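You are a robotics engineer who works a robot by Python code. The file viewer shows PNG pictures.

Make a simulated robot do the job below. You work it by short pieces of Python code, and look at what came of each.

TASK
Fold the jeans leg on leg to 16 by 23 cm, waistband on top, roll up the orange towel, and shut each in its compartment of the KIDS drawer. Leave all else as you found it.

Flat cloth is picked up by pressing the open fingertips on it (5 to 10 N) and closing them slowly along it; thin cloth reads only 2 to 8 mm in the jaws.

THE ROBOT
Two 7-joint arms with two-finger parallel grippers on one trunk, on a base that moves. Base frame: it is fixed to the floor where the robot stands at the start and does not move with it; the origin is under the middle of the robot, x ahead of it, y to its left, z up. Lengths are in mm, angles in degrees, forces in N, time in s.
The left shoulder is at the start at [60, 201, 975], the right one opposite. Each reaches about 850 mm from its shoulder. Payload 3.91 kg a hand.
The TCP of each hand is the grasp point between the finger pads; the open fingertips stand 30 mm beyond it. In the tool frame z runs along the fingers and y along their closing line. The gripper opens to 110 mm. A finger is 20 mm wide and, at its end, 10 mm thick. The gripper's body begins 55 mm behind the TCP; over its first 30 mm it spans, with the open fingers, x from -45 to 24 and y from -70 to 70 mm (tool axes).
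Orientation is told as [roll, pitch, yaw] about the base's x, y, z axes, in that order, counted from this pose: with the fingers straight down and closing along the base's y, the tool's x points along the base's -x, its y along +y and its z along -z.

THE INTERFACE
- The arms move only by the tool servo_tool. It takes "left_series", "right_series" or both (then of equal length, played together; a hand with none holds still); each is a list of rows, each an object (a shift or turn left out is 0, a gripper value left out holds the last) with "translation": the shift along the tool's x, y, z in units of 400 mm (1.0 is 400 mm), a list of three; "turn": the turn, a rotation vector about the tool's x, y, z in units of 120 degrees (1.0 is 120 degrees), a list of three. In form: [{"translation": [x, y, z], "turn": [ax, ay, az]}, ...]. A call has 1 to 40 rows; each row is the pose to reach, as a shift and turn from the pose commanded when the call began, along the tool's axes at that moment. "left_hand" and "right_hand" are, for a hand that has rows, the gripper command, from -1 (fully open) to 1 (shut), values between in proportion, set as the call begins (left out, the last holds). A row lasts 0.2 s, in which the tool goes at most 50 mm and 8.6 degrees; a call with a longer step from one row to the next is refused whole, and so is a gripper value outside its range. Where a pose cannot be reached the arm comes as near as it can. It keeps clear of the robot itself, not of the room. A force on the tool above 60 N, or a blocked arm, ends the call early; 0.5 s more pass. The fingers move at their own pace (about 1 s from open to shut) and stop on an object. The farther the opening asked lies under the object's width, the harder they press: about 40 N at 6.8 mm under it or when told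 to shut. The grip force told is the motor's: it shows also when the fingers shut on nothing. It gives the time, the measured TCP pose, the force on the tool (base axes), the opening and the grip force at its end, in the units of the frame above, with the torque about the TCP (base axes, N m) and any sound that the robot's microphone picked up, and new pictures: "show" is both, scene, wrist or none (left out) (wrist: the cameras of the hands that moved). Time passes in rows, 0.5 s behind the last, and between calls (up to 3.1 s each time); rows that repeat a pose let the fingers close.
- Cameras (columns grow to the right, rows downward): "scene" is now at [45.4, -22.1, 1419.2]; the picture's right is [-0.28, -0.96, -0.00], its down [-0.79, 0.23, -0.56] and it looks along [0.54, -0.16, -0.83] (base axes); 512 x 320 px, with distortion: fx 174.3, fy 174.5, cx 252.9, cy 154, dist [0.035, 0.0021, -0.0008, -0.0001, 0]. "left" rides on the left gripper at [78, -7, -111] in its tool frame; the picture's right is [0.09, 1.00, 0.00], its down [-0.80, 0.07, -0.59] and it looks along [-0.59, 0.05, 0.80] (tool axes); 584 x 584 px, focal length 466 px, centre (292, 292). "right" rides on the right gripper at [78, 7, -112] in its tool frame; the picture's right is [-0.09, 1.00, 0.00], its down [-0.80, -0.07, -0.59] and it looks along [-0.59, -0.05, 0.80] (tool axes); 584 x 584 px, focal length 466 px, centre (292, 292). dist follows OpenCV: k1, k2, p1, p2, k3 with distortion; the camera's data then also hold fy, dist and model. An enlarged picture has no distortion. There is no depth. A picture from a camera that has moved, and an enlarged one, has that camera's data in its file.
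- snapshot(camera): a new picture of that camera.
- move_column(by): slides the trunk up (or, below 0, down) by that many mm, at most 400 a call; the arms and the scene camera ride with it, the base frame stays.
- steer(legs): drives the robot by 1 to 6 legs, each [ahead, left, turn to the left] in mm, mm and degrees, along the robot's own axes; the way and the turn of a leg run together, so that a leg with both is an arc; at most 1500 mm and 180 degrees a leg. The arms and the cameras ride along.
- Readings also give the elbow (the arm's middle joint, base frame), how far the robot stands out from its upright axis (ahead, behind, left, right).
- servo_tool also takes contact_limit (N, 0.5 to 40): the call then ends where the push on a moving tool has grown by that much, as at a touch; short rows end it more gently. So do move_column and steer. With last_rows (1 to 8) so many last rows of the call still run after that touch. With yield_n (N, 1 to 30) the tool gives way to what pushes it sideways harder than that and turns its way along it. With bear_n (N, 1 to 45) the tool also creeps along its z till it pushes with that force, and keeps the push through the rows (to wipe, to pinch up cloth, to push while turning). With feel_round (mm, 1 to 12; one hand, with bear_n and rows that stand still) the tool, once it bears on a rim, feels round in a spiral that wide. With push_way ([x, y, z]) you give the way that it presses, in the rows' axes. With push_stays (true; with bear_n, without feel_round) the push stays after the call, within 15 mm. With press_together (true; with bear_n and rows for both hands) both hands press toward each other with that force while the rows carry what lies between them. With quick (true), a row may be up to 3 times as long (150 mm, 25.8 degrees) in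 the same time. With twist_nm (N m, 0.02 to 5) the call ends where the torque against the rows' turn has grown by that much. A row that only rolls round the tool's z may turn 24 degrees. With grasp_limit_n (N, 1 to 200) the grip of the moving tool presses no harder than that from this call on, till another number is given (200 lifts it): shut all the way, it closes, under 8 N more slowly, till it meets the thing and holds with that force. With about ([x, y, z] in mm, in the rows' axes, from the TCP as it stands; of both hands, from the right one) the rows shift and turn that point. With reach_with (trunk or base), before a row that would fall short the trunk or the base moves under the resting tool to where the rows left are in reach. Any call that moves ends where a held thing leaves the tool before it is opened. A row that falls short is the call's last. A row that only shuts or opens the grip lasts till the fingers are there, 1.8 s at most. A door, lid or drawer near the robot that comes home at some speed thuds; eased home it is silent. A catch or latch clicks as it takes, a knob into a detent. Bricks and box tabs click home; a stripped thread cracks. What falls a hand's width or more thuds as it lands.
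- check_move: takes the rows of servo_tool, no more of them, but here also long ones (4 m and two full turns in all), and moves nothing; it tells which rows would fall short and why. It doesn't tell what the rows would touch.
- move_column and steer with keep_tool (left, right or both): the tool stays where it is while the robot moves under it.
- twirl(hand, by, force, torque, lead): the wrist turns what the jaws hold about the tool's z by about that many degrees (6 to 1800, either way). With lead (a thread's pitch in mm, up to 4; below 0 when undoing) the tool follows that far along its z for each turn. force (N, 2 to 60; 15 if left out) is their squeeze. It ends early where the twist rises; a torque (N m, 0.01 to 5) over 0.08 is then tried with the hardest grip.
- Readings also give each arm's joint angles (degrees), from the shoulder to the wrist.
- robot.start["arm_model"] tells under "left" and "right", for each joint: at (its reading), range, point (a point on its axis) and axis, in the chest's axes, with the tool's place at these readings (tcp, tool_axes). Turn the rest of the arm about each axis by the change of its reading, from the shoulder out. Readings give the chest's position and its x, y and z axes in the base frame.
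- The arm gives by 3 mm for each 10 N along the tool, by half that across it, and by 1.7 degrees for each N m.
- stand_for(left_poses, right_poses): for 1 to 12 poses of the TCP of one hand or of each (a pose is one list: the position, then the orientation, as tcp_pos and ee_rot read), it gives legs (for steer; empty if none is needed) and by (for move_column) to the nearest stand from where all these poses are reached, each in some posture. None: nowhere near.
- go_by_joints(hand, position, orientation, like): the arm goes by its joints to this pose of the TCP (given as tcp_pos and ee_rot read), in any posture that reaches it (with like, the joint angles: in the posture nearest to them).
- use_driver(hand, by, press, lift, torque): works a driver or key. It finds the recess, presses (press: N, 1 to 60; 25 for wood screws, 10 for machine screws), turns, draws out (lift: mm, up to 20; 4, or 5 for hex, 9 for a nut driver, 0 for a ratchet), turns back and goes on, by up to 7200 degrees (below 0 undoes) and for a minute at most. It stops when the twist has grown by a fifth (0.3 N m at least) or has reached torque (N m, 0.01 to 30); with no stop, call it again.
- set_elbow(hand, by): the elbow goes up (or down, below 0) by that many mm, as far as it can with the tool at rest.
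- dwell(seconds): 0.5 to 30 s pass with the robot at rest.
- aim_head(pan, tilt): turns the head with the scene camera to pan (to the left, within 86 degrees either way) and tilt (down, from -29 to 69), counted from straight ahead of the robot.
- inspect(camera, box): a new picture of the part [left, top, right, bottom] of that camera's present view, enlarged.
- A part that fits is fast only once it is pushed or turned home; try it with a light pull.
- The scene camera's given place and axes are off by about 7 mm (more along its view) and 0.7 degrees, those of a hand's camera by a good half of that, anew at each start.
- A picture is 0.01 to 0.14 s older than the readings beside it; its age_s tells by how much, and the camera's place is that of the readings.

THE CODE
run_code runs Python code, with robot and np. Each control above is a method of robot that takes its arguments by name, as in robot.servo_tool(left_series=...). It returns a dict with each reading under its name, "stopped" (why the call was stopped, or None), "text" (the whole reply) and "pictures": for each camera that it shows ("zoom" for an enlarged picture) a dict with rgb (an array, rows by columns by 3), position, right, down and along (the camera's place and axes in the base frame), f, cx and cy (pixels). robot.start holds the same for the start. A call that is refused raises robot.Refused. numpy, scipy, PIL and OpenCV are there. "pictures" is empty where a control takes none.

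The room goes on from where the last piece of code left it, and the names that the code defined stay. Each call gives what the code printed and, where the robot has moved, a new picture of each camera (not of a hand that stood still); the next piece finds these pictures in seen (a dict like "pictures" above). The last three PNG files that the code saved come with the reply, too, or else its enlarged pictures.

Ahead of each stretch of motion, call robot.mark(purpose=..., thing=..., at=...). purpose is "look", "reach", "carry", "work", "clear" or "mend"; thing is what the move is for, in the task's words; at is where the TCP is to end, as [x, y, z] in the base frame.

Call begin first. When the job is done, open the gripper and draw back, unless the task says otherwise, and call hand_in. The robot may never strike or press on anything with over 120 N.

Request:
begin()

```text
The code runs in /workdir/runs/start0.
clock: 0.0
left_tcp_pos: [368.1, 80.9, 822.2]
left_ee_rot: [0.0, 0.1, 0.0]
left_wrist_force: [0.0, 0.0, 0.0]
left_moment: [0.0, 0.0, 0.0]
left_opening: 109.9
left_gripper_force: 0.1
left_joint angles: [-39.9, 34.9, -20.5, 118.4, -11.7, 36.7, 31.9]
left_elbow: [208.0, 180.0, 1278.0]
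right_tcp_pos: [388.0, -320.9, 822.6]
right_ee_rot: [0.1, 0.1, 0.0]
right_wrist_force: [0.0, 0.0, 0.0]
right_moment: [0.0, 0.0, 0.0]
right_opening: 109.9
right_gripper_force: 0.1
right_joint angles: [1.4, 22.1, -17.5, 114.6, -19.9, 39.9, -2.5]
right_elbow: [187.0, -312.0, 1268.0]
trunk travel left (down, up): [-419.0, 171.0]
robot x, y, heading: [-0.5, -0.3, -0.1]
stands out: [440.0, 290.0, 300.0, 390.0]
chest position: [1.6, -0.6, 974.7]
chest axes: [[1.0, 0.0, -0.0016], [0.0, 1.0, 0.0006], [0.0016, -0.0006, 1.0]]
head pan, tilt: [-16.2, 55.6]
at 0 s; pictures: scene, right, left
```

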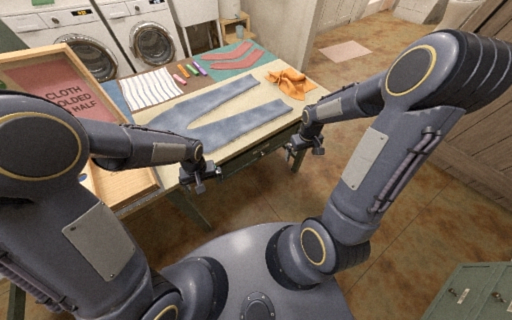

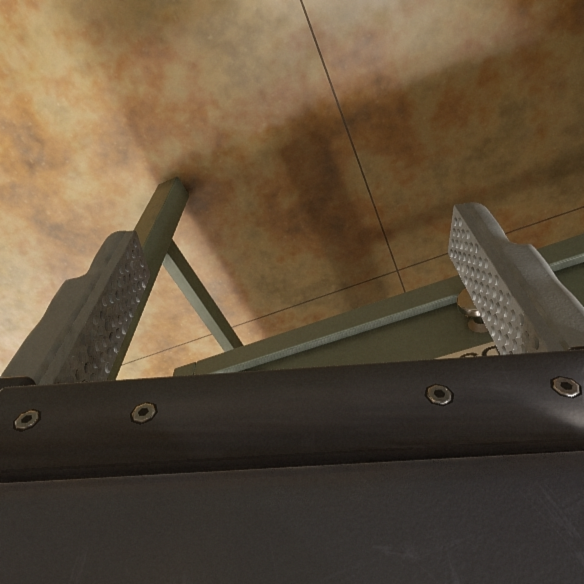

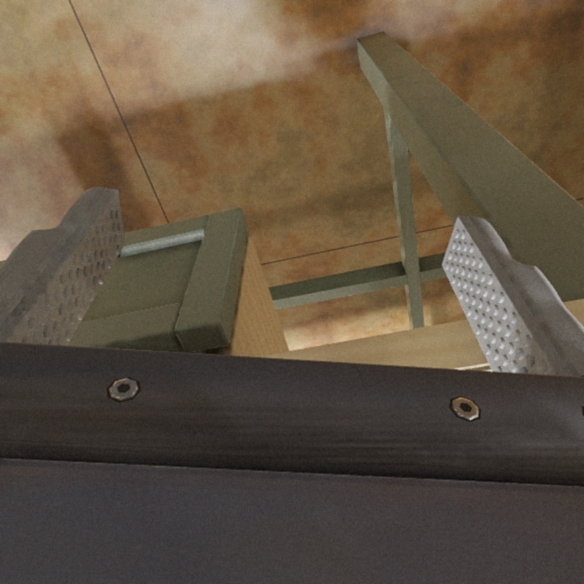

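```python
import numpy as np, cv2
from PIL import Image
print(robot.start.keys())
p=robot.start['pictures']['scene']
print({k:v for k,v in p.items() if k!='rgb'})
print(robot.start['arm_model'])
r=robot.inspect(camera='scene',box=[100,20,340,200])
print(r['text'])
r=robot.inspect(camera='scene',box=[0,30,180,240])
r=robot.inspect(camera='scene',box=[200,110,320,200])
```

```text
dict_keys(['stopped', 'text', 'clock', 'left_tcp_pos', 'left_ee_rot', 'left_wrist_force', 'left_moment', 'left_opening', 'left_gripper_force', 'left_joint angles', 'left_elbow', 'right_tcp_pos', 'right_ee_rot', 'right_wrist_force', 'right_moment', 'right_opening', 'right_gripper_force', 'right_joint angles', 'right_elbow', 'trunk travel left (down, up)', 'robot x, y, heading', 'stands out', 'chest position', 'chest axes', 'head pan, tilt', 'pictures', 'arm_model'])
{'position': array([  45.4,  -22.1, 1419.2]), 'right': array([-2.787e-01, -9.604e-01, -2.000e-04]), 'down': array([-0.7936,  0.2304, -0.5631]), 'along': array([ 0.5408, -0.1568, -0.8264]), 'f': 174.3, 'cx': 252.9, 'cy': 154.0, 'fy': 174.5, 'dist': array([ 0.035 ,  0.0021, -0.0008, -0.0001,  0.    ]), 'model': 'radial', 'age_s': 0.026}
{'left': {'at': [-39.9, 34.87, -20.54, 118.4, -11.72, 36.74, 31.95], 'range': [[-129.0, 129.0], [-84.0, 118.0], [-147.0, 147.0], [2.0, 152.0], [-164.0, 164.0], [-115.0, 115.0], [-172.0, 172.0]], 'point': [[58.6, 146.7, -151.0], [58.4, 202.0, 0.2], [102.7, 195.7, 91.2], [206.1, 180.9, 303.5], [257.0, 149.2, 223.6], [365.0, 82.0, 53.8], [365.1, 82.0, -16.2]], 'axis': [[-0.0015, 0.3435, 0.9392], [0.642, 0.7204, -0.2625], [-0.4371, 0.0626, -0.8973], [0.3802, 0.9169, -0.1212], [-0.5092, 0.3169, 0.8002], [0.5291, 0.8485, 0.0006], [-0.002, 0.0005, 1.0]], 'slides': [False, False, False, False, False, False, False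], 'tcp': [365.4, 81.9, -151.2], 'tool_axes': [[-1.0, 0.0, -0.002], [0.0, 1.0, -0.0005], [0.002, -0.0005, -1.0]]}, 'right': {'at': [1.4, 22.06, -17.52, 114.59, -19.89, 39.92, -2.51], 'range': [[-129.0, 129.0], [-84.0, 118.0], [-147.0, 147.0], [2.0, 152.0], [-164.0, 164.0], [-115.0, 115.0], [-172.0, 172.0]], 'point': [[58.6, -145.7, -150.8], [58.4, -200.8, 0.4], [96.3, -233.8, 88.5], [184.8, -310.9, 293.9], [248.9, -313.8, 217.4], [385.1, -319.8, 54.8], [385.1, -319.8, -15.2]], 'axis': [[0.0015, 0.3423, -0.9396], [0.0238, 0.9393, 0.3422], [0.374, -0.3258, 0.8683], [0.3018, 0.9281, 0.2183], [0.6418, -0.0285, -0.7663], [0.0439, 0.999, -0.0004], [0.001, -0.0004, -1.0]], 'slides': [False, False, False, False, False, False, False], 'tcp': [385.3, -319.9, -150.2], 'tool_axes': [[-1.0, 0.0001, -0.001], [0.0001, 1.0, -0.0004], [0.001, -0.0004, -1.0]]}}
1.81 times; it has an f, cx and cy of its own
at 0 s; pictures: 002_zoom.png, 003_zoom.png, 004_zoom.png
```

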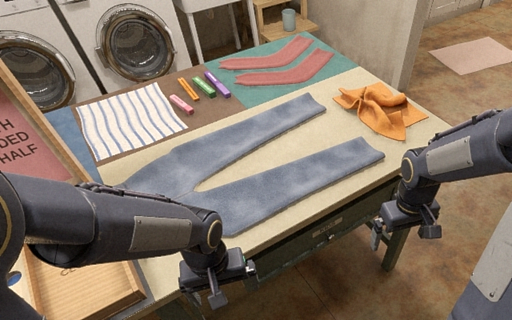

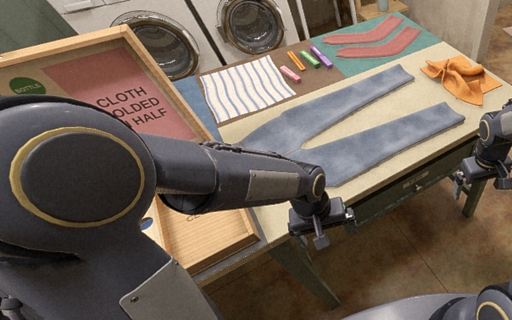

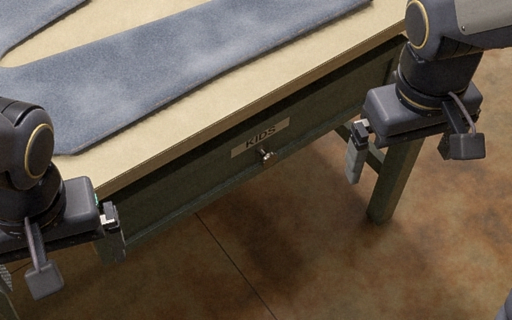

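```python
r=robot.inspect(camera='scene',box=[130,60,330,180])
r=robot.inspect(camera='scene',box=[250,55,330,110])
r=robot.inspect(camera='scene',box=[70,140,190,240])
print(r['pictures']['zoom'].keys(), r['pictures']['zoom']['rgb'].shape)
print({k:v for k,v in r['pictures']['zoom'].items() if k!='rgb'})
```

```text
dict_keys(['position', 'right', 'down', 'along', 'f', 'cx', 'cy', 'age_s', 'rgb']) (320, 512, 3)
{'position': array([  45.4,  -22.1, 1419.2]), 'right': array([-2.787e-01, -9.604e-01, -2.000e-04]), 'down': array([-0.7936,  0.2304, -0.5631]), 'along': array([ 0.5408, -0.1568, -0.8264]), 'f': 564.4, 'cx': 641.7, 'cy': 44.9, 'age_s': 0.026}
at 0 s; pictures: 005_zoom.png, 006_zoom.png, 007_zoom.png
```

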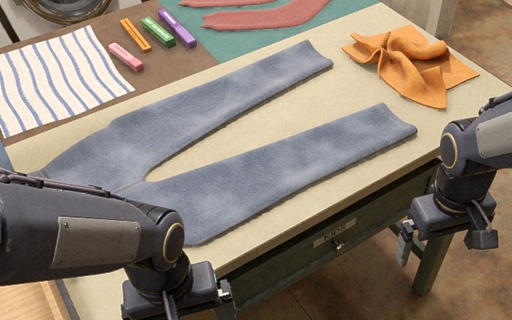

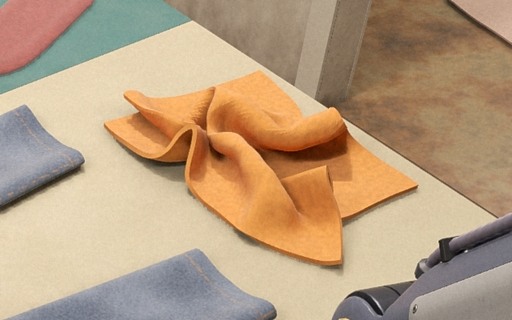

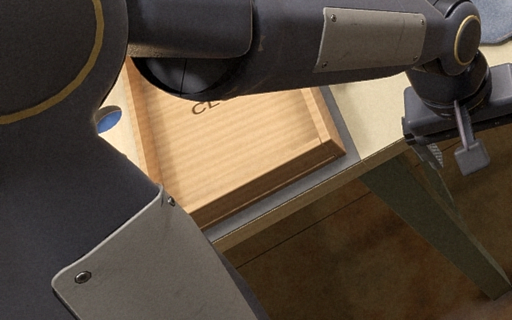

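```python
import numpy as np, cv2
from PIL import Image
from scipy.spatial.transform import Rotation as Rot
np.set_printoptions(precision=1,suppress=True,linewidth=150)
def ray(p,u,v):
    if 'dist' in p and p['dist'] is not None:
        K=np.array([[p['f'],0,p['cx']],[0,p.get('fy',p['f']),p['cy']],[0,0,1.]])
        x,y=cv2.undistortPoints(np.array([[[u,v]]],float),K,np.array(p['dist'],float))[0,0]
    else:
        x=(u-p['cx'])/p['f']; y=(v-p['cy'])/p.get('fy',p['f'])
    d=x*np.array(p['right'])+y*np.array(p['down'])+np.array(p['along'])
    return np.array(p['position'],float),d/np.linalg.norm(d)
def onz(p,u,v,z):
    o,d=ray(p,u,v); return o+d*(z-o[2])/d[2]
def proj(p,P):
    P=np.asarray(P,float); q=P-np.array(p['position'])
    zc=q@np.array(p['along'])
    x=q@np.array(p['right'])/zc; y=q@np.array(p['down'])/zc
    if 'dist' in p and p['dist'] is not None:
        k1,k2,p1,p2,k3=p['dist']; r2=x*x+y*y; g=1+k1*r2+k2*r2**2+k3*r2**3
        x,y=x*g+2*p1*x*y+p2*(r2+2*x*x), y*g+p1*(r2+2*y*y)+2*p2*x*y
    return np.stack([p['f']*x+p['cx'],p.get('fy',p['f'])*y+p['cy']],-1)
def tri(*obs):
    A=np.zeros((3,3));b=np.zeros(3);rs=[]
    for p,u,v in obs:
        o,d=ray(p,u,v);M=np.eye(3)-np.outer(d,d);A+=M;b+=M@o;rs.append((o,M))
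    X=np.linalg.solve(A,b)
    return X,[round(float(np.linalg.norm(M@(X-o))),1) for o,M in rs]
def zoom(cam,box):
    return robot.inspect(camera=cam,box=[float(b) for b in box])['pictures']['zoom']
def save(name,img): Image.fromarray(np.asarray(img).astype(np.uint8)).save(name)
S0=robot.start['pictures']
z1=zoom('scene',[200,130,285,183])
z2=zoom('right',[400,230,584,400])
z3=zoom('left',[100,170,320,390])
```

```text
at 0 s; pictures: 008_zoom.png, 009_zoom.png, 010_zoom.png
```

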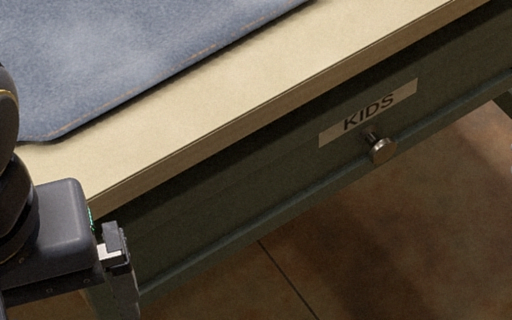

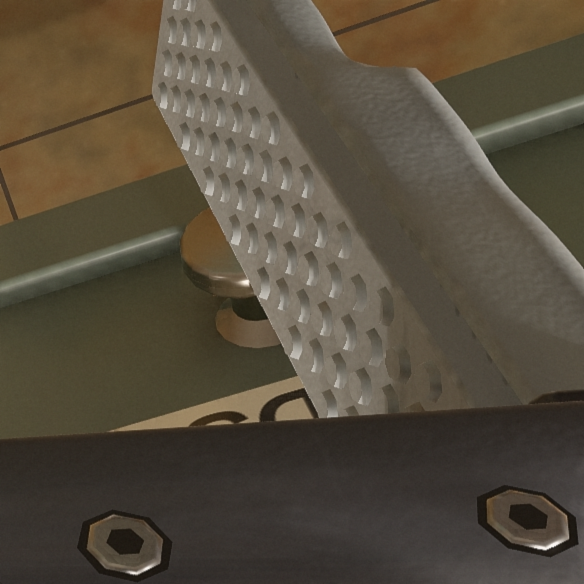

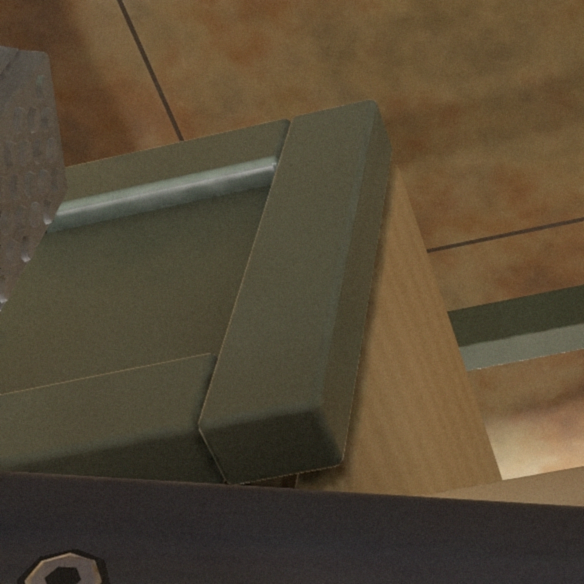

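```python
print(tri((z1,369,138),(z2,252,322)))
print(tri((z1,383,150),(z2,240,250)))
for z in (760,780,800,820,840):
    print(z,onz(z1,90,200,z),onz(z1,450,3,z))
z4=zoom('scene',[150,150,235,203])
z5=zoom('scene',[270,100,355,153])
z6=zoom('left',[250,280,584,440])
```

```text
(array([ 522.4, -205. ,  689.7]), [4.2, 4.2])
(array([ 504. , -211.2,  691.1]), [1.9, 1.9])
760 [476.5  27.1 760. ] [ 583.7 -292.5  760. ]
780 [463.4  25.6 780. ] [ 567.4 -284.3  780. ]
800 [450.3  24.1 800. ] [ 551.1 -276.1  800. ]
820 [437.2  22.6 820. ] [ 534.7 -267.9  820. ]
840 [424.2  21.1 840. ] [ 518.4 -259.7  840. ]
at 0 s; pictures: 011_zoom.png, 012_zoom.png, 013_zoom.png
```

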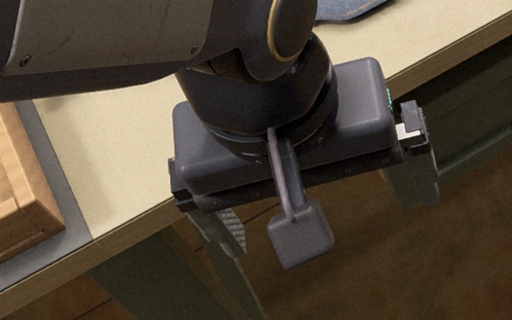

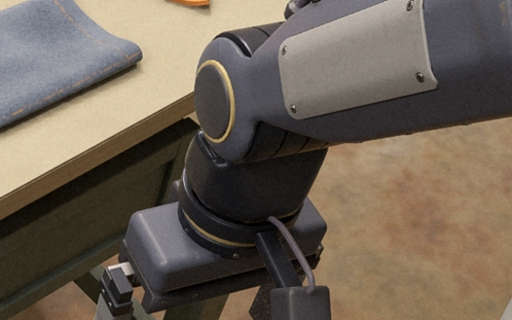

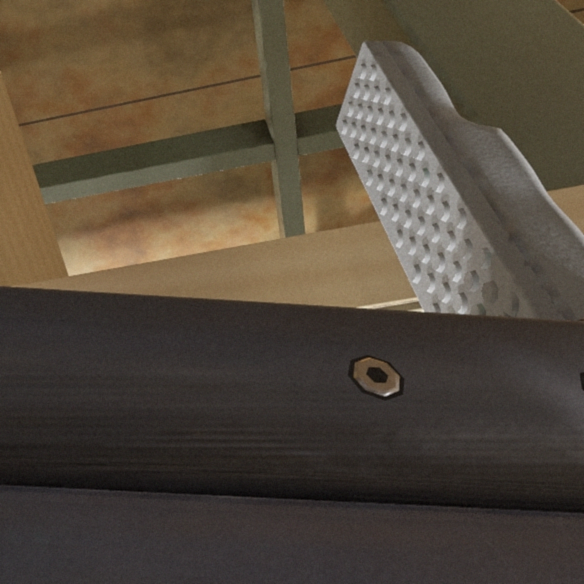

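```python
def plane(p,a,b):
    o,d1=ray(p,*a);_,d2=ray(p,*b);n=np.cross(d1,d2);n/=np.linalg.norm(n);return n,n@o
def ray_plane(p,u,v,pl):
    o,d=ray(p,u,v);return o+d*(pl[1]-pl[0]@o)/(pl[0]@d)
top=plane(z4,(0,293),(512,8)); 
print('top', ray_plane(z6,360,306,top),ray_plane(z6,418,298,top))
bot=plane(z4,(22,320),(512,33))
print('bot', ray_plane(z6,68,275,bot),ray_plane(z6,385,222,bot))
def mosaic(cam='scene',x0=0,y0=0,x1=512,y1=320,w=85,h=53):
    out=[]
    for y in np.arange(y0,y1-1,h-5):
        for x in np.arange(x0,x1-1,w-7):
            xx=min(x,512-w);yy=min(y,320-h)
            out.append(zoom(cam,[xx,yy,xx+w,yy+h]))
    return out
M0=mosaic(x0=90,y0=20,x1=340,y1=200)
print(len(M0))
def topdown(pics,z,origin,ex,ey,urange,vrange,s=1.0):
    # image: columns go with u (along ex), rows with -v (along ey)
    us=np.arange(urange[0],urange[1],1/s); vs=np.arange(vrange[1],vrange[0],-1/s)
    U,V=np.meshgrid(us,vs)
    P=np.array([origin[0],origin[1],z])+U[...,None]*np.array([ex[0],ex[1],0])+V[...,None]*np.array([ey[0],ey[1],0])
    out=np.zeros(U.shape+(3,),np.uint8);best=np.full(U.shape,-1e9)
    for p in pics:
        q=proj(p,P.reshape(-1,3)).reshape(U.shape+(2,)).astype(np.float32)
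        zc=(P-np.array(p['position']))@np.array(p['along'])
        H,W=p['rgb'].shape[:2]
        m=np.minimum(np.minimum(q[...,0],W-1-q[...,0]),np.minimum(q[...,1],H-1-q[...,1]))
        m[zc<=0]=-1
        im=cv2.remap(np.ascontiguousarray(p['rgb']),q[...,0],q[...,1],cv2.INTER_LINEAR)
        k=(m>0)&(m>best);out[k]=im[k];best[k]=m[k]
    return out
def grid(img,urange,vrange,s=1.0,step=50):
    img=img.copy();ov=img.copy()
    for u in np.arange(np.ceil(urange[0]/step)*step,urange[1],step):
        c=int(round((u-urange[0])*s));cv2.line(ov,(c,0),(c,img.shape[0]),(255,255,0),1)
    for v in np.arange(np.ceil(vrange[0]/step)*step,vrange[1],step):
        c=int(round((vrange[1]-v)*s));cv2.line(ov,(0,c),(img.shape[1],c),(255,255,0),1)
    img=cv2.addWeighted(ov,0.25,img,0.75,0)
    for u in np.arange(np.ceil(urange[0]/step)*step,urange[1],step):
        c=int(round((u-urange[0])*s));cv2.putText(img,str(int(u)),(c+1,11),0,0.38,(255,0,0),1)
    for v in np.arange(np.ceil(vrange[0]/step)*step,vrange[1],step):
        c=int(round((vrange[1]-v)*s));cv2.putText(img,str(int(v)),(1,c-2),0,0.38,(255,0,0),1)
    return img
```

```text
top [396.  137.5 825.1] [392.1 146.9 826.2]
bot [395.7  82.4 822.2] [372.4 133.4 829.2]
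16
at 0 s; pictures: 027_zoom.png, 028_zoom.png, 029_zoom.png
```

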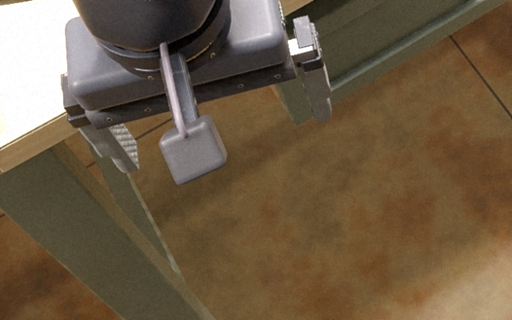

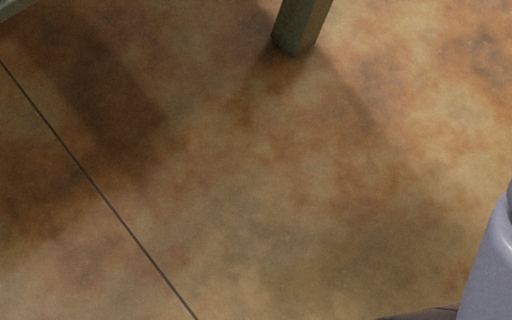

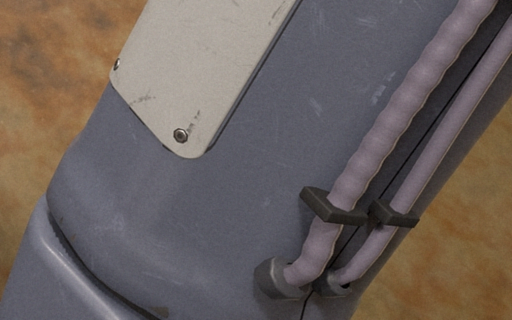

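```python
a=onz(z4,0,293,820);b=onz(z1,450,3,820);c=onz(z5,0,188,820)
print(a,b,c)
d=(b-a)[:2];d/=np.linalg.norm(d);TH=np.degrees(np.arctan2(d[0],-d[1]));print(TH)
EU=d;EV=np.array([-d[1],d[0]])
print(EV, a[:2]@EV)
ur=(-500,800);vr=(350,1250)
im=topdown(M0,820,(0,0),EU,EV,ur,vr,0.9)
save('td.png',grid(im,ur,vr,0.9))
```

```text
[355.6 264.5 820. ] [ 534.7 -267.9  820. ] [ 536.7 -244.2  820. ]
18.60082463535619
[0.9 0.3] 421.3510021095923
at 0 s; pictures: td.png
```

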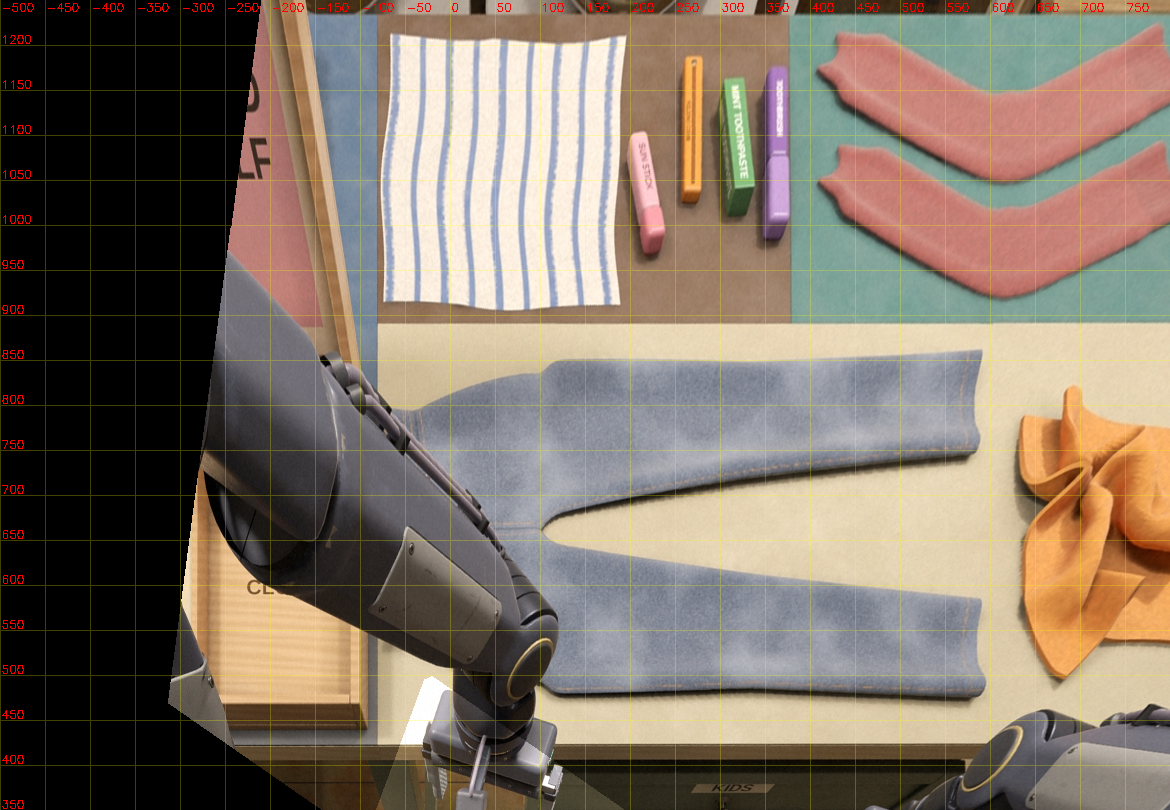

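```python
def W(u,v,z): return np.array([u*EU[0]+v*EV[0],u*EU[1]+v*EV[1],z])
def UV(P): P=np.asarray(P,float); return np.array([P[:2]@EU,P[:2]@EV,P[2]])
print('left foot',UV(onz(S0['left'],360,40,0)),UV(onz(S0['left'],385,33,0)))
print('right foot',UV(onz(S0['right'],165,182,0)),UV(onz(S0['right'],187,190,0)))
print('right foot scene',UV(onz(M0[-2],295,55,0)))
def sf(L,R):
    r=robot.stand_for(left_poses=[list(map(float,W(*p[:3])))+[0.,0.,float(TH+p[3])] for p in L],right_poses=[list(map(float,W(*p[:3])))+[0.,0.,float(TH+p[3])] for p in R])
    print(r['text'])
    return r
for vv in (800,850,900,950,1000):
    r=sf([(-40,vv-50,850,0),(-40,540,850,0)],[(560,vv,850,0),(560,490,850,0)])
print(r.keys())
```

```text
left foot [-65.3 453.8   0. ] [-109.9  453.3    0. ]
right foot [802.9 448.3   0. ] [769.7 482.7   0. ]
right foot scene [781.4 438.1   0. ]
legs: [[450.0, -150.0, 0.0]]
by: -200.0
legs: [[450.0, -150.0, 0.0], [0.0, 0.0, 15.0]]
by: -200.0
legs: [[450.0, -150.0, 0.0], [0.0, 0.0, 15.0]]
by: -200.0
legs: [[450.0, -150.0, 0.0], [0.0, 0.0, 15.0]]
by: -200.0
legs: None
by: None
dict_keys(['stopped', 'text', 'legs', 'by', 'pictures'])
at 0 s; pictures: scene
```

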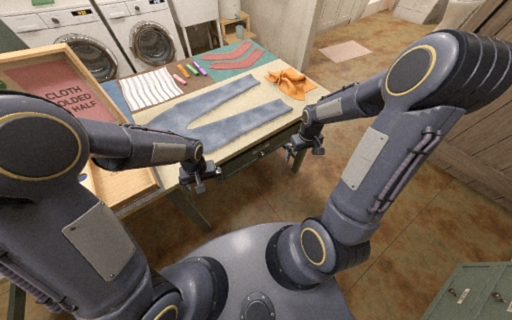

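```python
AM=robot.start['arm_model']
ST=dict(robot.start)
R0=np.array([[-1,0,0],[0,1,0],[0,0,-1.]])
def rpy2R(rpy): return Rot.from_euler('xyz',rpy,degrees=True).as_matrix()@R0
def R2rpy(R): return Rot.from_matrix(R@R0.T).as_euler('xyz',degrees=True)
def fk(h,q,pts=False):
    m=AM[h];R=np.eye(3);t=np.zeros(3);J=[]
    for i in range(7):
        ax=np.array(m['axis'][i]);ax=ax/np.linalg.norm(ax);p=np.array(m['point'][i])
        J.append((R@p+t,R@ax))
        Ri=Rot.from_rotvec(ax*np.radians(q[i]-m['at'][i])).as_matrix()
        t=R@(p-Ri@p)+t;R=R@Ri
    P=R@np.array(m['tcp'])+t;Rt=R@np.array(m['tool_axes']).T
    return (P,Rt,J) if pts else (P,Rt)
def pose(h): return np.array(ST[h+'_tcp_pos'],float),rpy2R(ST[h+'_ee_rot'])
def row(P0,Rc,P,R):
    return {'translation':[float(x) for x in Rc.T@(np.asarray(P)-P0)/400],'turn':[float(x) for x in Rot.from_matrix(Rc.T@R).as_rotvec(degrees=True)/120]}
P0,Rc=pose('right')
for tgt in ([250,0,820],[200,0,820],[150,0,820],[200,0,600],[150,0,600],[250,0,450]):
    r=robot.check_move(right_series=[row(P0,Rc,[350,-150,822],Rc),row(P0,Rc,tgt,Rc)])
    print(tgt,r['text'])
print(r.keys())
```

```text
[250, 0, 820] every row is in reach
[200, 0, 820] every row is in reach
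[150, 0, 820] right hand would fall short: row 2 (row 2: the arm would meet the robot's body; short by 56.0 mm and 0.0 degrees; the last pose is in reach with the trunk moved by -50.0 mm; with reach_with the robot looks for a place from which the rows are in reach)
[200, 0, 600] right hand would fall short: row 2 (row 2: the arm would meet the robot's body; short by 145.0 mm and 0.0 degrees; the last pose is in reach with the trunk moved by 150.0 mm; with reach_with the robot looks for a place from which the rows are in reach)
[150, 0, 600] right hand would fall short: row 2 (row 2: the arm would meet the robot's body; short by 158.0 mm and 0.0 degrees; the last pose is in reach with the trunk moved by -250.0 mm; with reach_with the robot looks for a place from which the rows are in reach)
[250, 0, 450] every row is in reach
dict_keys(['stopped', 'text', 'every row is in reach', 'pictures'])
at 0 s; pictures: scene
```

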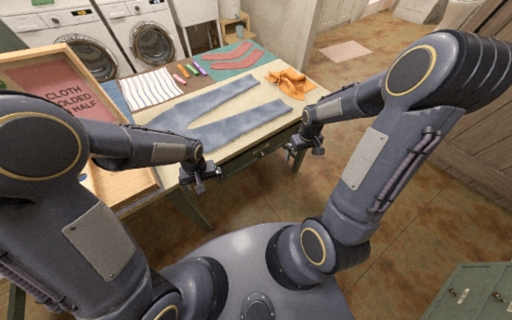

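```python
import re
def short(t):
    return t[:230]
for path in ([[400,-200,500],[400,-200,300],[300,-200,300]],[[400,-200,500],[400,-200,300],[200,-200,300]],[[400,-200,500],[200,-200,500],[200,-200,230]],[[400,-200,500],[280,-150,500],[280,-150,230]],[[400,-200,500],[330,-150,500],[330,-150,230]],
  [[300,-400,600],[60,-400,300],[60,-200,300]],[[300,-400,600],[60,-400,230],[60,-200,230]],[[400,-200,500],[350,0,400],[100,0,400]],[[400,-200,500],[350,0,500],[100,0,500]],[[400,-200,700],[350,0,700],[100,0,700]]):
    r=robot.check_move(right_series=[row(P0,Rc,t,Rc) for t in path])
    print(path,short(r['text']))
```

```text
[[400, -200, 500], [400, -200, 300], [300, -200, 300]] every row is in reach
[[400, -200, 500], [400, -200, 300], [200, -200, 300]] every row is in reach
[[400, -200, 500], [200, -200, 500], [200, -200, 230]] right hand would fall short: row 2, 3 (row 2: the arm would meet the robot's body; short by 15.0 mm and 0.0 degrees; no clear posture reaches the last pose from here; it does with the base 0.0 mm ahead and 100.0 to the left and th
[[400, -200, 500], [280, -150, 500], [280, -150, 230]] right hand would fall short: row 3 (row 3: joint 2 at its end (1 is at the shoulder); short by 63.0 mm and 0.0 degrees; no clear posture reaches the last pose from here; it does with the base 0.0 mm ahead and 100.0 to the left and
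[[400, -200, 500], [330, -150, 500], [330, -150, 230]] right hand would fall short: row 3 (row 3: joint 2 at its end (1 is at the shoulder); short by 57.0 mm and 0.0 degrees; the last pose is in reach with the trunk moved by -100.0 mm; with reach_with the robot looks for a place from 
[[300, -400, 600], [60, -400, 300], [60, -200, 300]] every row is in reach
[[300, -400, 600], [60, -400, 230], [60, -200, 230]] right hand would fall short: row 3 (row 3: the arm would meet the robot's body; short by 156.0 mm and 0.0 degrees; no clear posture reaches the last pose from here; it does with the base 0.0 mm ahead and 200.0 to the left; with re
[[400, -200, 500], [350, 0, 400], [100, 0, 400]] right hand would fall short: row 3 (row 3: the arm would meet the other arm; short by 70.0 mm and 0.0 degrees; no clear posture reaches the last pose from here; it does with the base -71.0 mm ahead and 71.0 to the left; with reach
[[400, -200, 500], [350, 0, 500], [100, 0, 500]] right hand would fall short: row 3 (row 3: the arm would meet the robot's body; short by 115.0 mm and 0.0 degrees; no clear posture reaches the last pose from here; it does with the base -100.0 mm ahead and 0.0 to the left and the
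[[400, -200, 700], [350, 0, 700], [100, 0, 700]] right hand would fall short: row 2, 3 (row 2: the arm would meet the other arm; short by 32.0 mm and 0.0 degrees; no clear posture reaches the last pose from here; it does with the base -71.0 mm ahead and 71.0 to the left and the
at 0 s; pictures: scene
```

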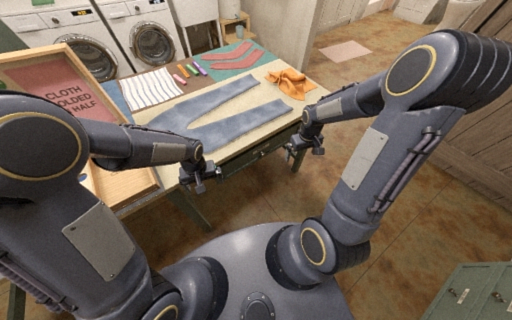

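```python
def upd(r,show=True):
    global ST
    for k,v in r.items():
        if k not in('pictures',): ST[k]=v
    if show: brief(r)
    return r
def brief(r):
    s='t=%.1f stopped=%s'%(r.get('clock',0),r.get('stopped'))
    for h in('left','right'):
        if h+'_tcp_pos' in r:
            e=np.array(r[h+'_ee_rot'])-[0,0,TH]
            s+='\n %s uvz=%s rpy=%s F=%s M=%s open=%s grip=%s q=%s'%(h[0].upper(),UV(r[h+'_tcp_pos']),e,UV(r[h+'_wrist_force']),r.get(h+'_moment'),r[h+'_opening'],r[h+'_gripper_force'],np.round(r[h+'_joint angles']).astype(int))
    if 'robot x, y, heading' in r:
        b=r['robot x, y, heading'];s+='\n base uv=%s hd=%.1f chest z=%.0f'%(UV([b[0],b[1],0])[:2],b[2]-TH,r['chest position'][2])
    for l in r['text'].split('\n'):
        if any(w in l.lower() for w in('sound','heard','thud','click','short','stop','touch','left the','slid')): s+='\n >> '+l
    print(s)
def leg_to(u,v,hd=0):
    b=ST['robot x, y, heading'];T=W(u,v,0)[:2]-np.array(b[:2]);th=np.radians(TH+hd-b[2])
    a=-np.radians(b[2])-th/2;k=1 if abs(th)<1e-4 else (th/2)/np.sin(th/2)
    d=np.array([[np.cos(a),-np.sin(a)],[np.sin(a),np.cos(a)]])@T*k
    return [float(d[0]),float(d[1]),float(np.degrees(th))]
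robot.mark(purpose='reach',thing='jeans',at=[float(x) for x in W(189,558,950)])
r=upd(robot.move_column(by=130))
print(r['text'])
S1=[zoom('scene',b) for b in ([130,80,260,161],[230,60,345,132],[60,60,190,141],[60,140,190,221])]
leg=leg_to(275,190);print(leg)
r=upd(robot.steer(legs=[leg]))
print(r['text'])
```

```text
t=2.1 stopped=None
 L uvz=[ 41.3 374.7 951.6] rpy=[  0.1   0.2 -18.6] F=[ 0.4  0.2 -0.4] M=[0.04, 0.05, 0.0] open=109.9 grip=0.0 q=[-40  35 -20 118 -12  37  32]
 R uvz=[428.4 265.3 952. ] rpy=[  0.1   0.2 -18.6] F=[ 0.2 -0.3 -0.2] M=[0.03, 0.0, 0.01] open=109.9 grip=0.1 q=[  1  22 -18 114 -20  40  -3]
 base uv=[ 0.1 -0.6] hd=-18.7 chest z=1105
clock: 2.1
left_tcp_pos: [368.3, 80.4, 951.6]
left_ee_rot: [0.1, 0.2, 0.0]
left_wrist_force: [0.3, -0.3, -0.4]
left_moment: [0.04, 0.05, 0.0]
left_opening: 109.9
left_gripper_force: 0.0
left_joint angles: [-39.9, 35.0, -20.5, 118.3, -11.7, 36.8, 32.0]
left_elbow: [209.0, 179.0, 1408.0]
right_tcp_pos: [388.1, -321.4, 952.0]
right_ee_rot: [0.1, 0.2, 0.0]
right_wrist_force: [-0.2, -0.3, -0.2]
right_moment: [0.03, 0.0, 0.01]
right_opening: 109.9
right_gripper_force: 0.1
right_joint angles: [1.4, 22.2, -17.6, 114.5, -19.7, 39.9, -2.7]
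right_elbow: [188.0, -312.0, 1398.0]
trunk travel left (down, up): [-549.0, 41.0]
robot x, y, heading: [-0.5, -0.3, -0.1]
stands out: [440.0, 290.0, 300.0, 390.0]
chest position: [1.8, -0.7, 1104.7]
chest axes: [[1.0, 0.0, -0.0017], [0.0, 1.0, 0.0007], [0.0017, -0.0007, 1.0]]
head pan, tilt: [-16.2, 55.6]
[233.7331477188352, -241.33049181061617, 18.70082463535619]
t=4.2 stopped=None
 L uvz=[201.  556.1 951.9] rpy=[ 0.1  0.2 -0.3] F=[ 0.2  1.  -0.1] M=[-0.01, 0.13, 0.01] open=109.9 grip=0.0 q=[-40  35 -21 119 -12  37  32]
 R uvz=[602.7 573.7 952.1] rpy=[ 0.1  0.3 -0.3] F=[ 0.3  0.4 -0.1] M=[0.01, 0.05, 0.0] open=109.9 grip=0.0 q=[  1  22 -18 115 -20  40  -2]
 base uv=[278.4 184.9] hd=-0.3 chest z=1105
clock: 4.2
left_tcp_pos: [591.2, -13.1, 951.9]
left_ee_rot: [0.1, 0.2, 18.3]
left_wrist_force: [1.0, 0.1, -0.1]
left_moment: [-0.01, 0.13, 0.01]
left_opening: 109.9
left_gripper_force: 0.0
left_joint angles: [-40.0, 34.7, -20.6, 118.6, -11.8, 36.7, 32.0]
left_elbow: [406.0, 32.0, 1408.0]
right_tcp_pos: [736.0, -388.2, 952.1]
right_ee_rot: [0.1, 0.3, 18.3]
right_wrist_force: [0.5, -0.2, -0.1]
right_moment: [0.01, 0.05, 0.0]
right_opening: 109.9
right_gripper_force: 0.0
right_joint angles: [1.1, 21.9, -17.7, 114.8, -19.9, 40.0, -2.5]
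right_elbow: [540.0, -442.0, 1399.0]
trunk travel left (down, up): [-549.0, 41.0]
robot x, y, heading: [264.0, -204.9, 18.3]
stands out: [440.0, 290.0, 300.0, 390.0]
chest position: [270.2, -205.7, 1104.7]
chest axes: [[0.9495, 0.3136, -0.0036], [-0.3136, 0.9495, 0.0022], [0.0041, -0.001, 1.0]]
head pan, tilt: [-16.2, 55.6]
at 4 s; pictures: scene, right, left, 056_zoom.png, 057_zoom.png, 058_zoom.png
```

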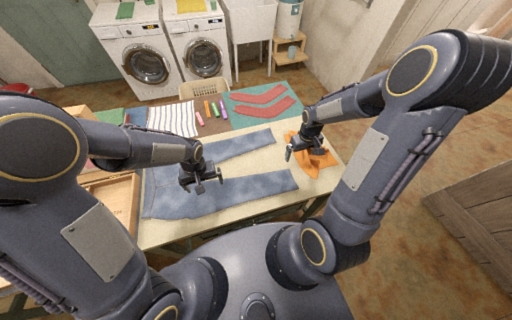

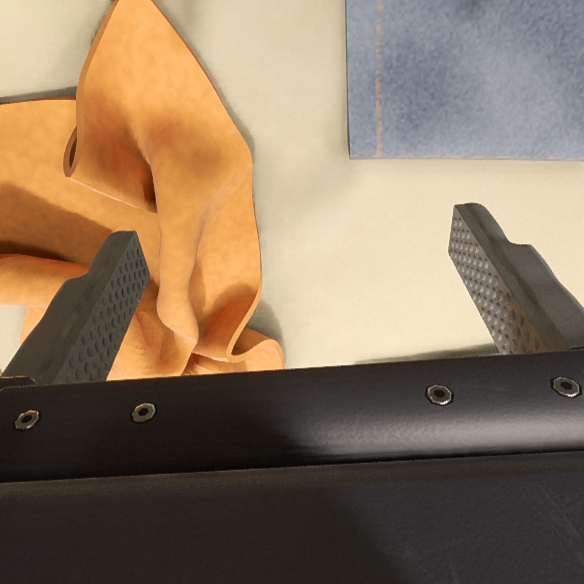

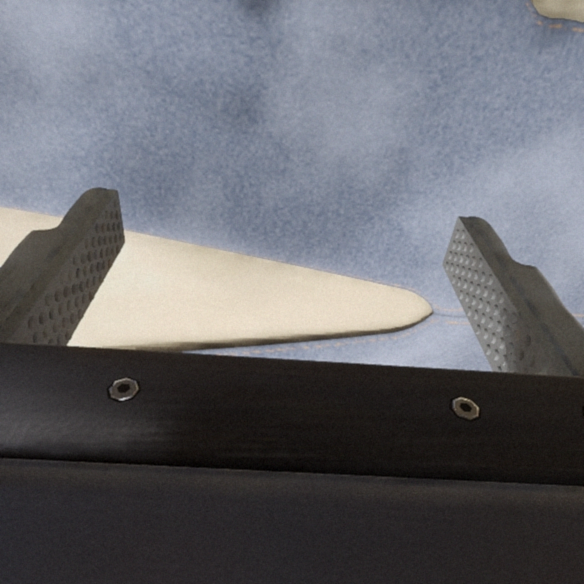

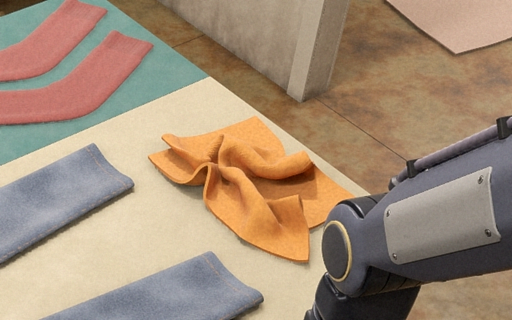

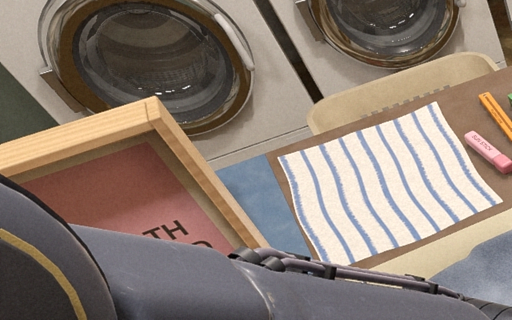

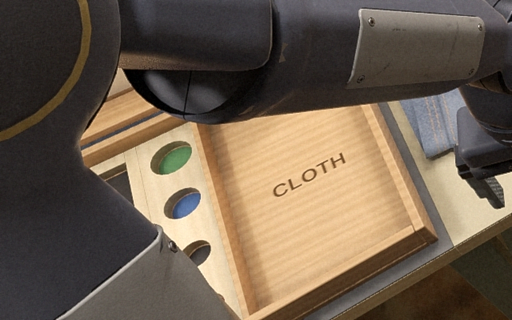

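```python
seen1=dict(seen)
M1=mosaic(x0=100,y0=70,x1=350,y1=255)
ur=(-250,1000);vr=(380,1000)
def show_td(pics,name,z=820,ur=ur,vr=vr,s=1.0,step=50):
    im=topdown(pics,z,(0,0),EU,EV,ur,vr,s); g=grid(im,ur,vr,s,step); save(name,g); return im
a=show_td(M1,'td1.png')
b=show_td([seen1['left'],seen1['right']],'td2.png')
c=topdown(M0,820,(0,0),EU,EV,ur,vr,1.0)
save('td3.png',grid(cv2.addWeighted(a,.5,c,.5,0),ur,vr))
```

```text
at 4 s; pictures: td1.png, td2.png, td3.png
```

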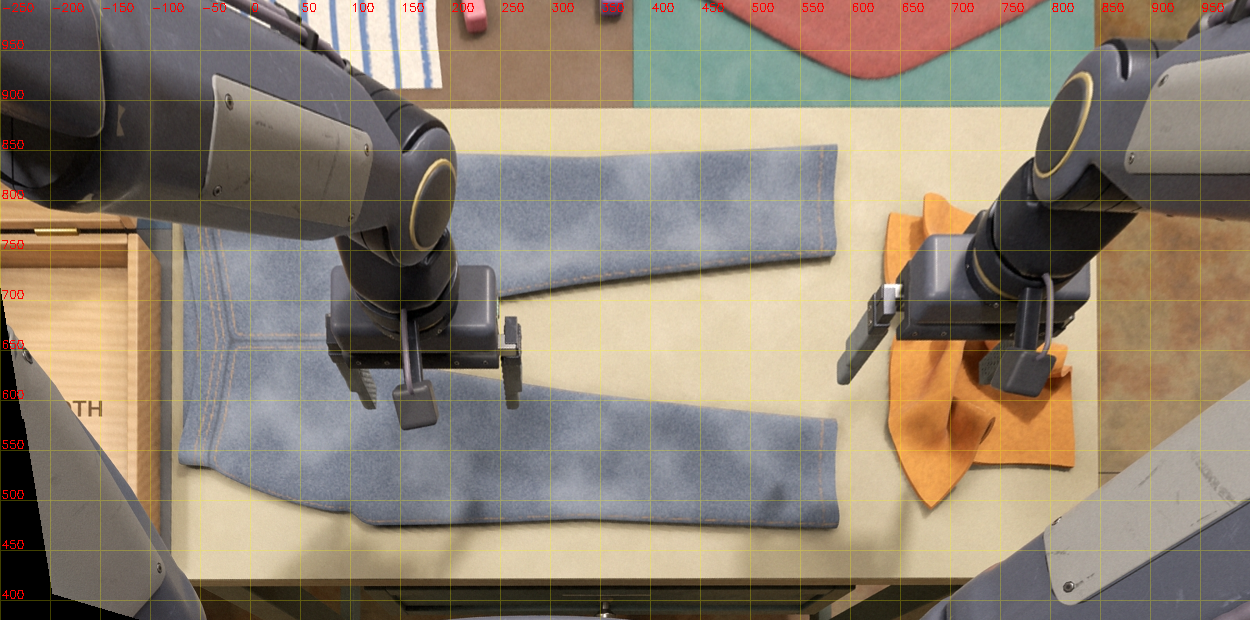

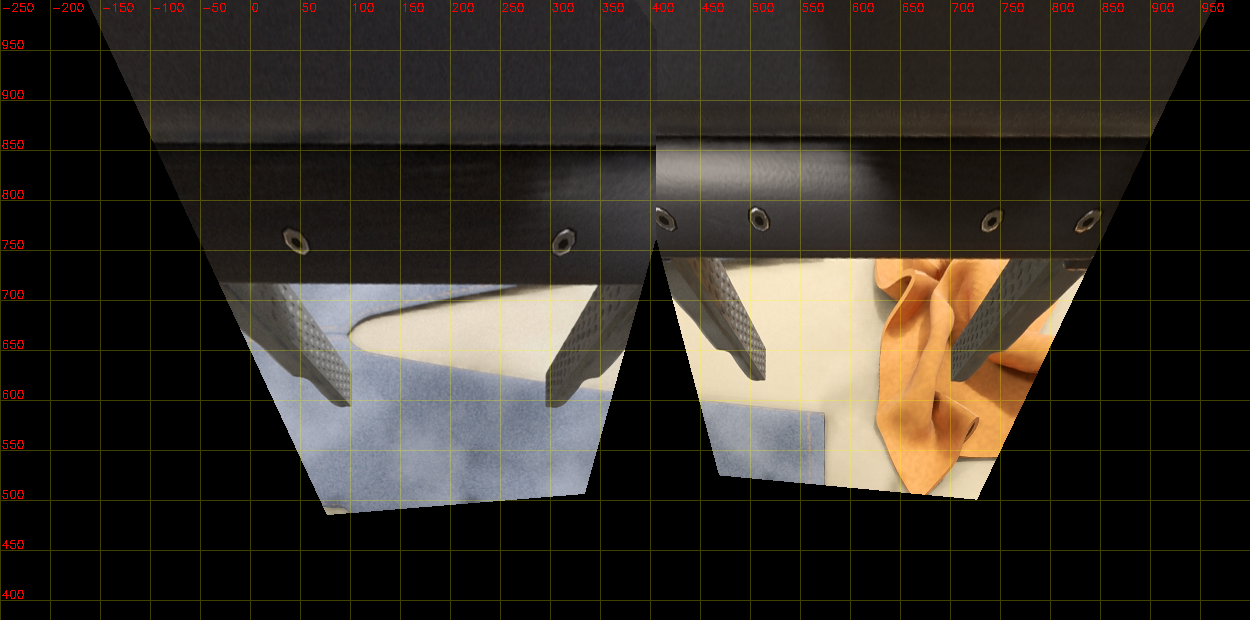

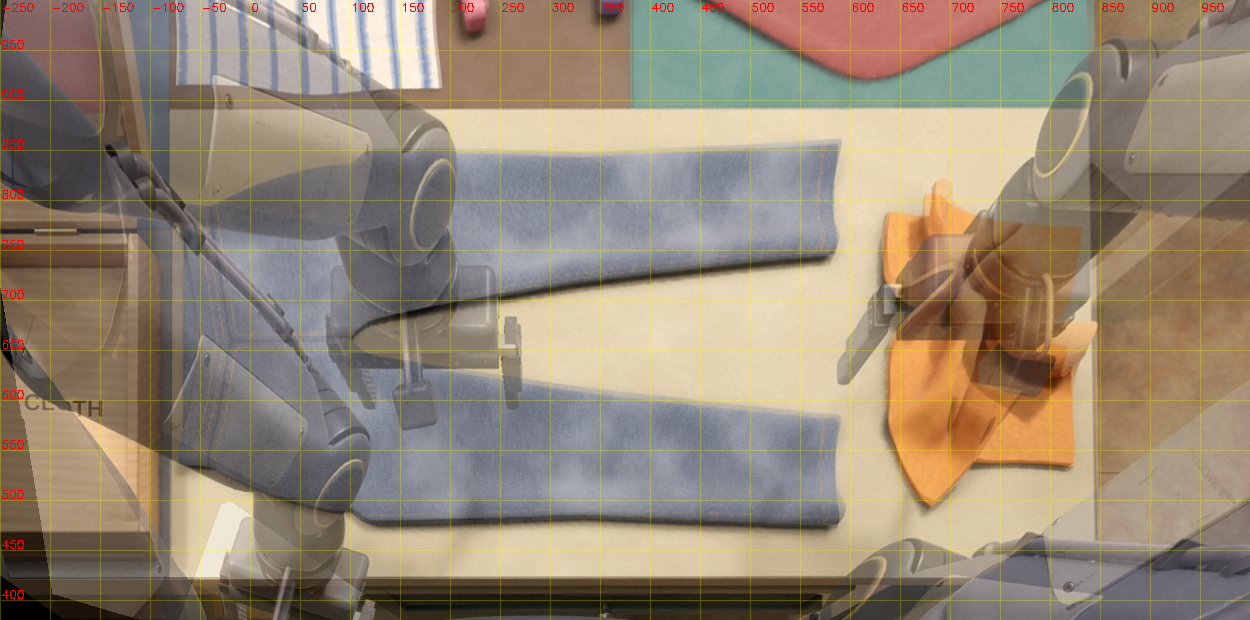

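```python
za=zoom('scene',[225,125,310,178])
zb=zoom('scene',[120,160,215,225])
zc=zoom('scene',[55,95,160,160])
```

```text
at 4 s; pictures: 077_zoom.png, 078_zoom.png, 079_zoom.png
```

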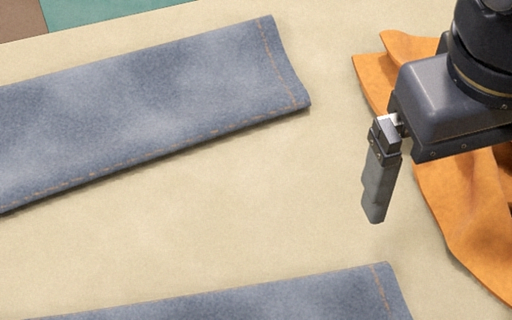

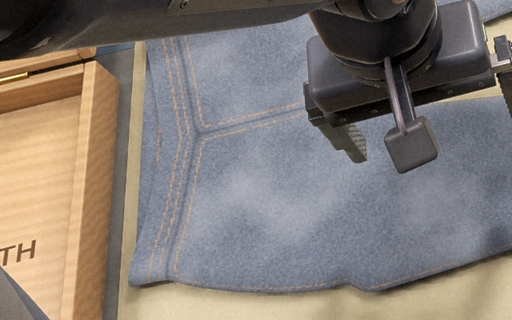

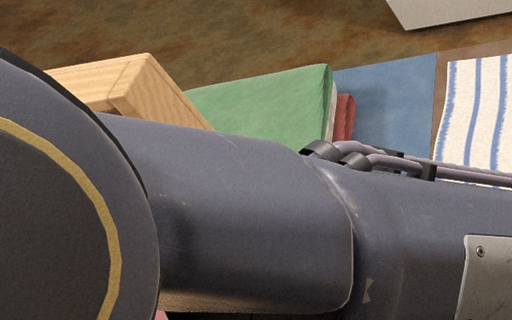

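```python
zd=zoom('right',[300,0,500,200])
ze=zoom('right',[0,0,300,380])
zf=zoom('left',[300,230,470,400])
```

```text
at 4 s; pictures: 080_zoom.png, 081_zoom.png, 082_zoom.png
```

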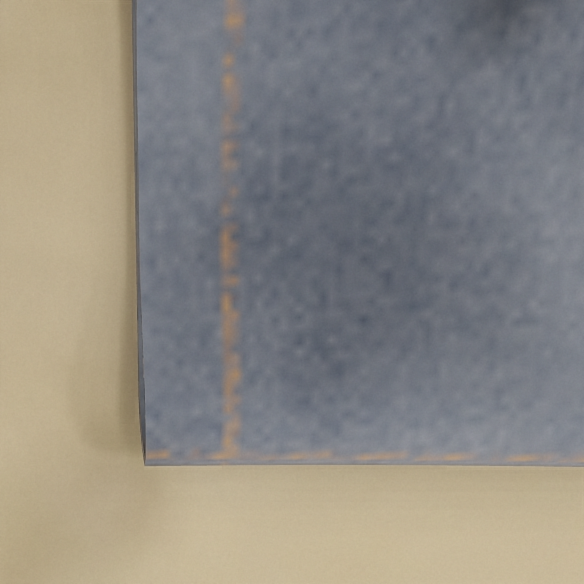

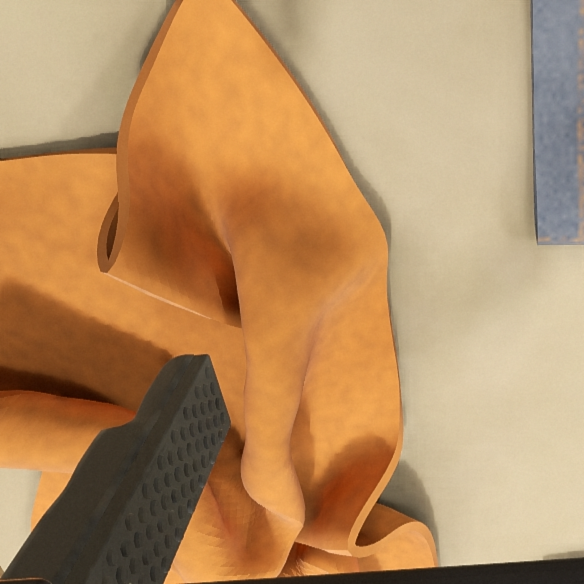

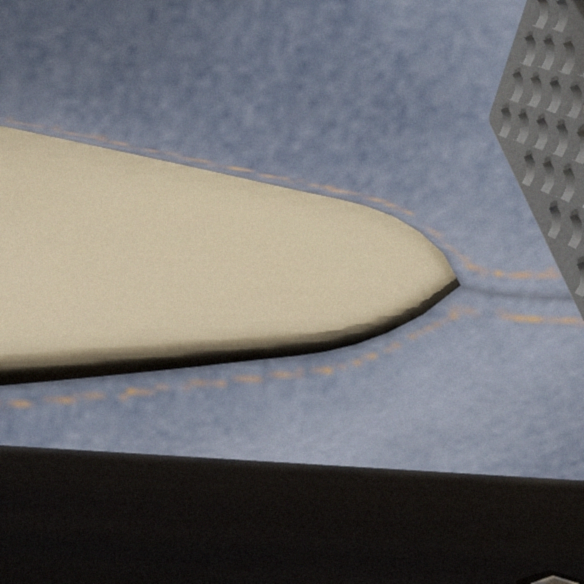

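```python
X,e=tri((S1[2],157,97),(zc,150,54));print('lid top corner',UV(X),e)
X,e=tri((S1[2],160,124),(zc,122,90));print('lid top inner',UV(X),e)
X,e=tri((S1[2],161,108),(zc,122,90));print('lid top front',UV(X),e)
for z in(820,850,870):print(z,UV(onz(zb,97,60,z)),UV(onz(zb,115,88,z)))
from scipy.optimize import least_squares
def chest():
    return np.array(ST['chest position'],float),np.array(ST['chest axes'],float).T
def ik(h,P,R,q0=None,dch=np.zeros(3)):
    c,A=chest();c=c+dch;Pl=A.T@(P-c);Rl=A.T@R
    lo,hi=np.array(AM[h]['range']).T;q0=np.array(ST[h+'_joint angles'] if q0 is None else q0,float)
    def f(q):
        p,r=fk(h,q);return np.r_[p-Pl,200*Rot.from_matrix(r@Rl.T).as_rotvec(),0.01*(q-q0)]
    s=least_squares(f,np.clip(q0,lo+2.1,hi-2.1),bounds=(lo+2,hi-2));return s.x,np.linalg.norm(s.fun[:6])
# table-frame rotation: axes U,V,Z
TU=np.array([EU[0],EU[1],0]);TV=np.array([EV[0],EV[1],0]);TZ=np.array([0,0,1.])
def Rt(yaw=0,tu=0,tv=0):
    # yaw about z first; tu: turn about U (+ makes fingers point to +v); tv: turn about V (+ makes fingers point to -u)
    return Rot.from_rotvec(TV*np.radians(tv)).as_matrix()@Rot.from_rotvec(TU*np.radians(tu)).as_matrix()@rpy2R([0,0,TH+yaw])
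print(UV(Rt(0,30,0)[:,2]),UV(Rt(0,0,30)[:,2]),UV(Rt(90)[:,0]))
for h,p,R in(('left',(-10,795,850),Rt(90)),('left',(-10,795,850),Rt(-90)),('right',(530,835,850),Rt(-90)),('right',(530,835,850),Rt(90)),('left',(-10,520,860),Rt(90)),('right',(530,490,860),Rt(-90)),('right',(530,490,860),Rt(90))):
    q,e=ik(h,W(*p),R);print(h,p,q,e)
```

```text
lid top corner [ -92.3  838.7 1148.5] [0.3, 0.3]
lid top inner [ -99.4  800.8 1147.7] [3.6, 3.6]
lid top front [ -86.1  782.2 1165.7] [0.7, 0.7]
820 [-111.6  766.6  820. ] [-93.3 730.3 820. ]
850 [-94.5 744.7 850. ] [-76.9 710.  850. ]
870 [-83.1 730.1 870. ] [-66.1 696.4 870. ]
[-0.   0.5 -0.9] [-0.5 -0.  -0.9] [ 1. -0.  0.]
left (-10, 795, 850) [ -3.9  65.  -30.4  63.    9.7  52.3  75.4] 0.00476296505825944
left (-10, 795, 850) [ 10.9  61.4   0.2  62.9 -24.6  54.2 -86.2] 0.007809237528608603
right (530, 835, 850) [ -3.7  71.3 -24.   49.1   3.   59.6  84.1] 0.007156190453314864
right (530, 835, 850) [  6.8  69.4   2.8  49.2 -25.9  61.8 -83.7] 0.008319514916387204
left (-10, 520, 860) [-11.6  38.5 -37.8 127.7  14.9  13.9  57.7] 0.0015875751369555534
right (530, 490, 860) [-20.4  39.9 -38.6 135.   26.1   8.8  53.7] 0.0045516571404935514
right (530, 490, 860) [  3.   33.3 -11.5 135.  -60.6  15.4 -43.6] 0.002423640584231865
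at 4 s; pictures: none, as the robot has not moved
```

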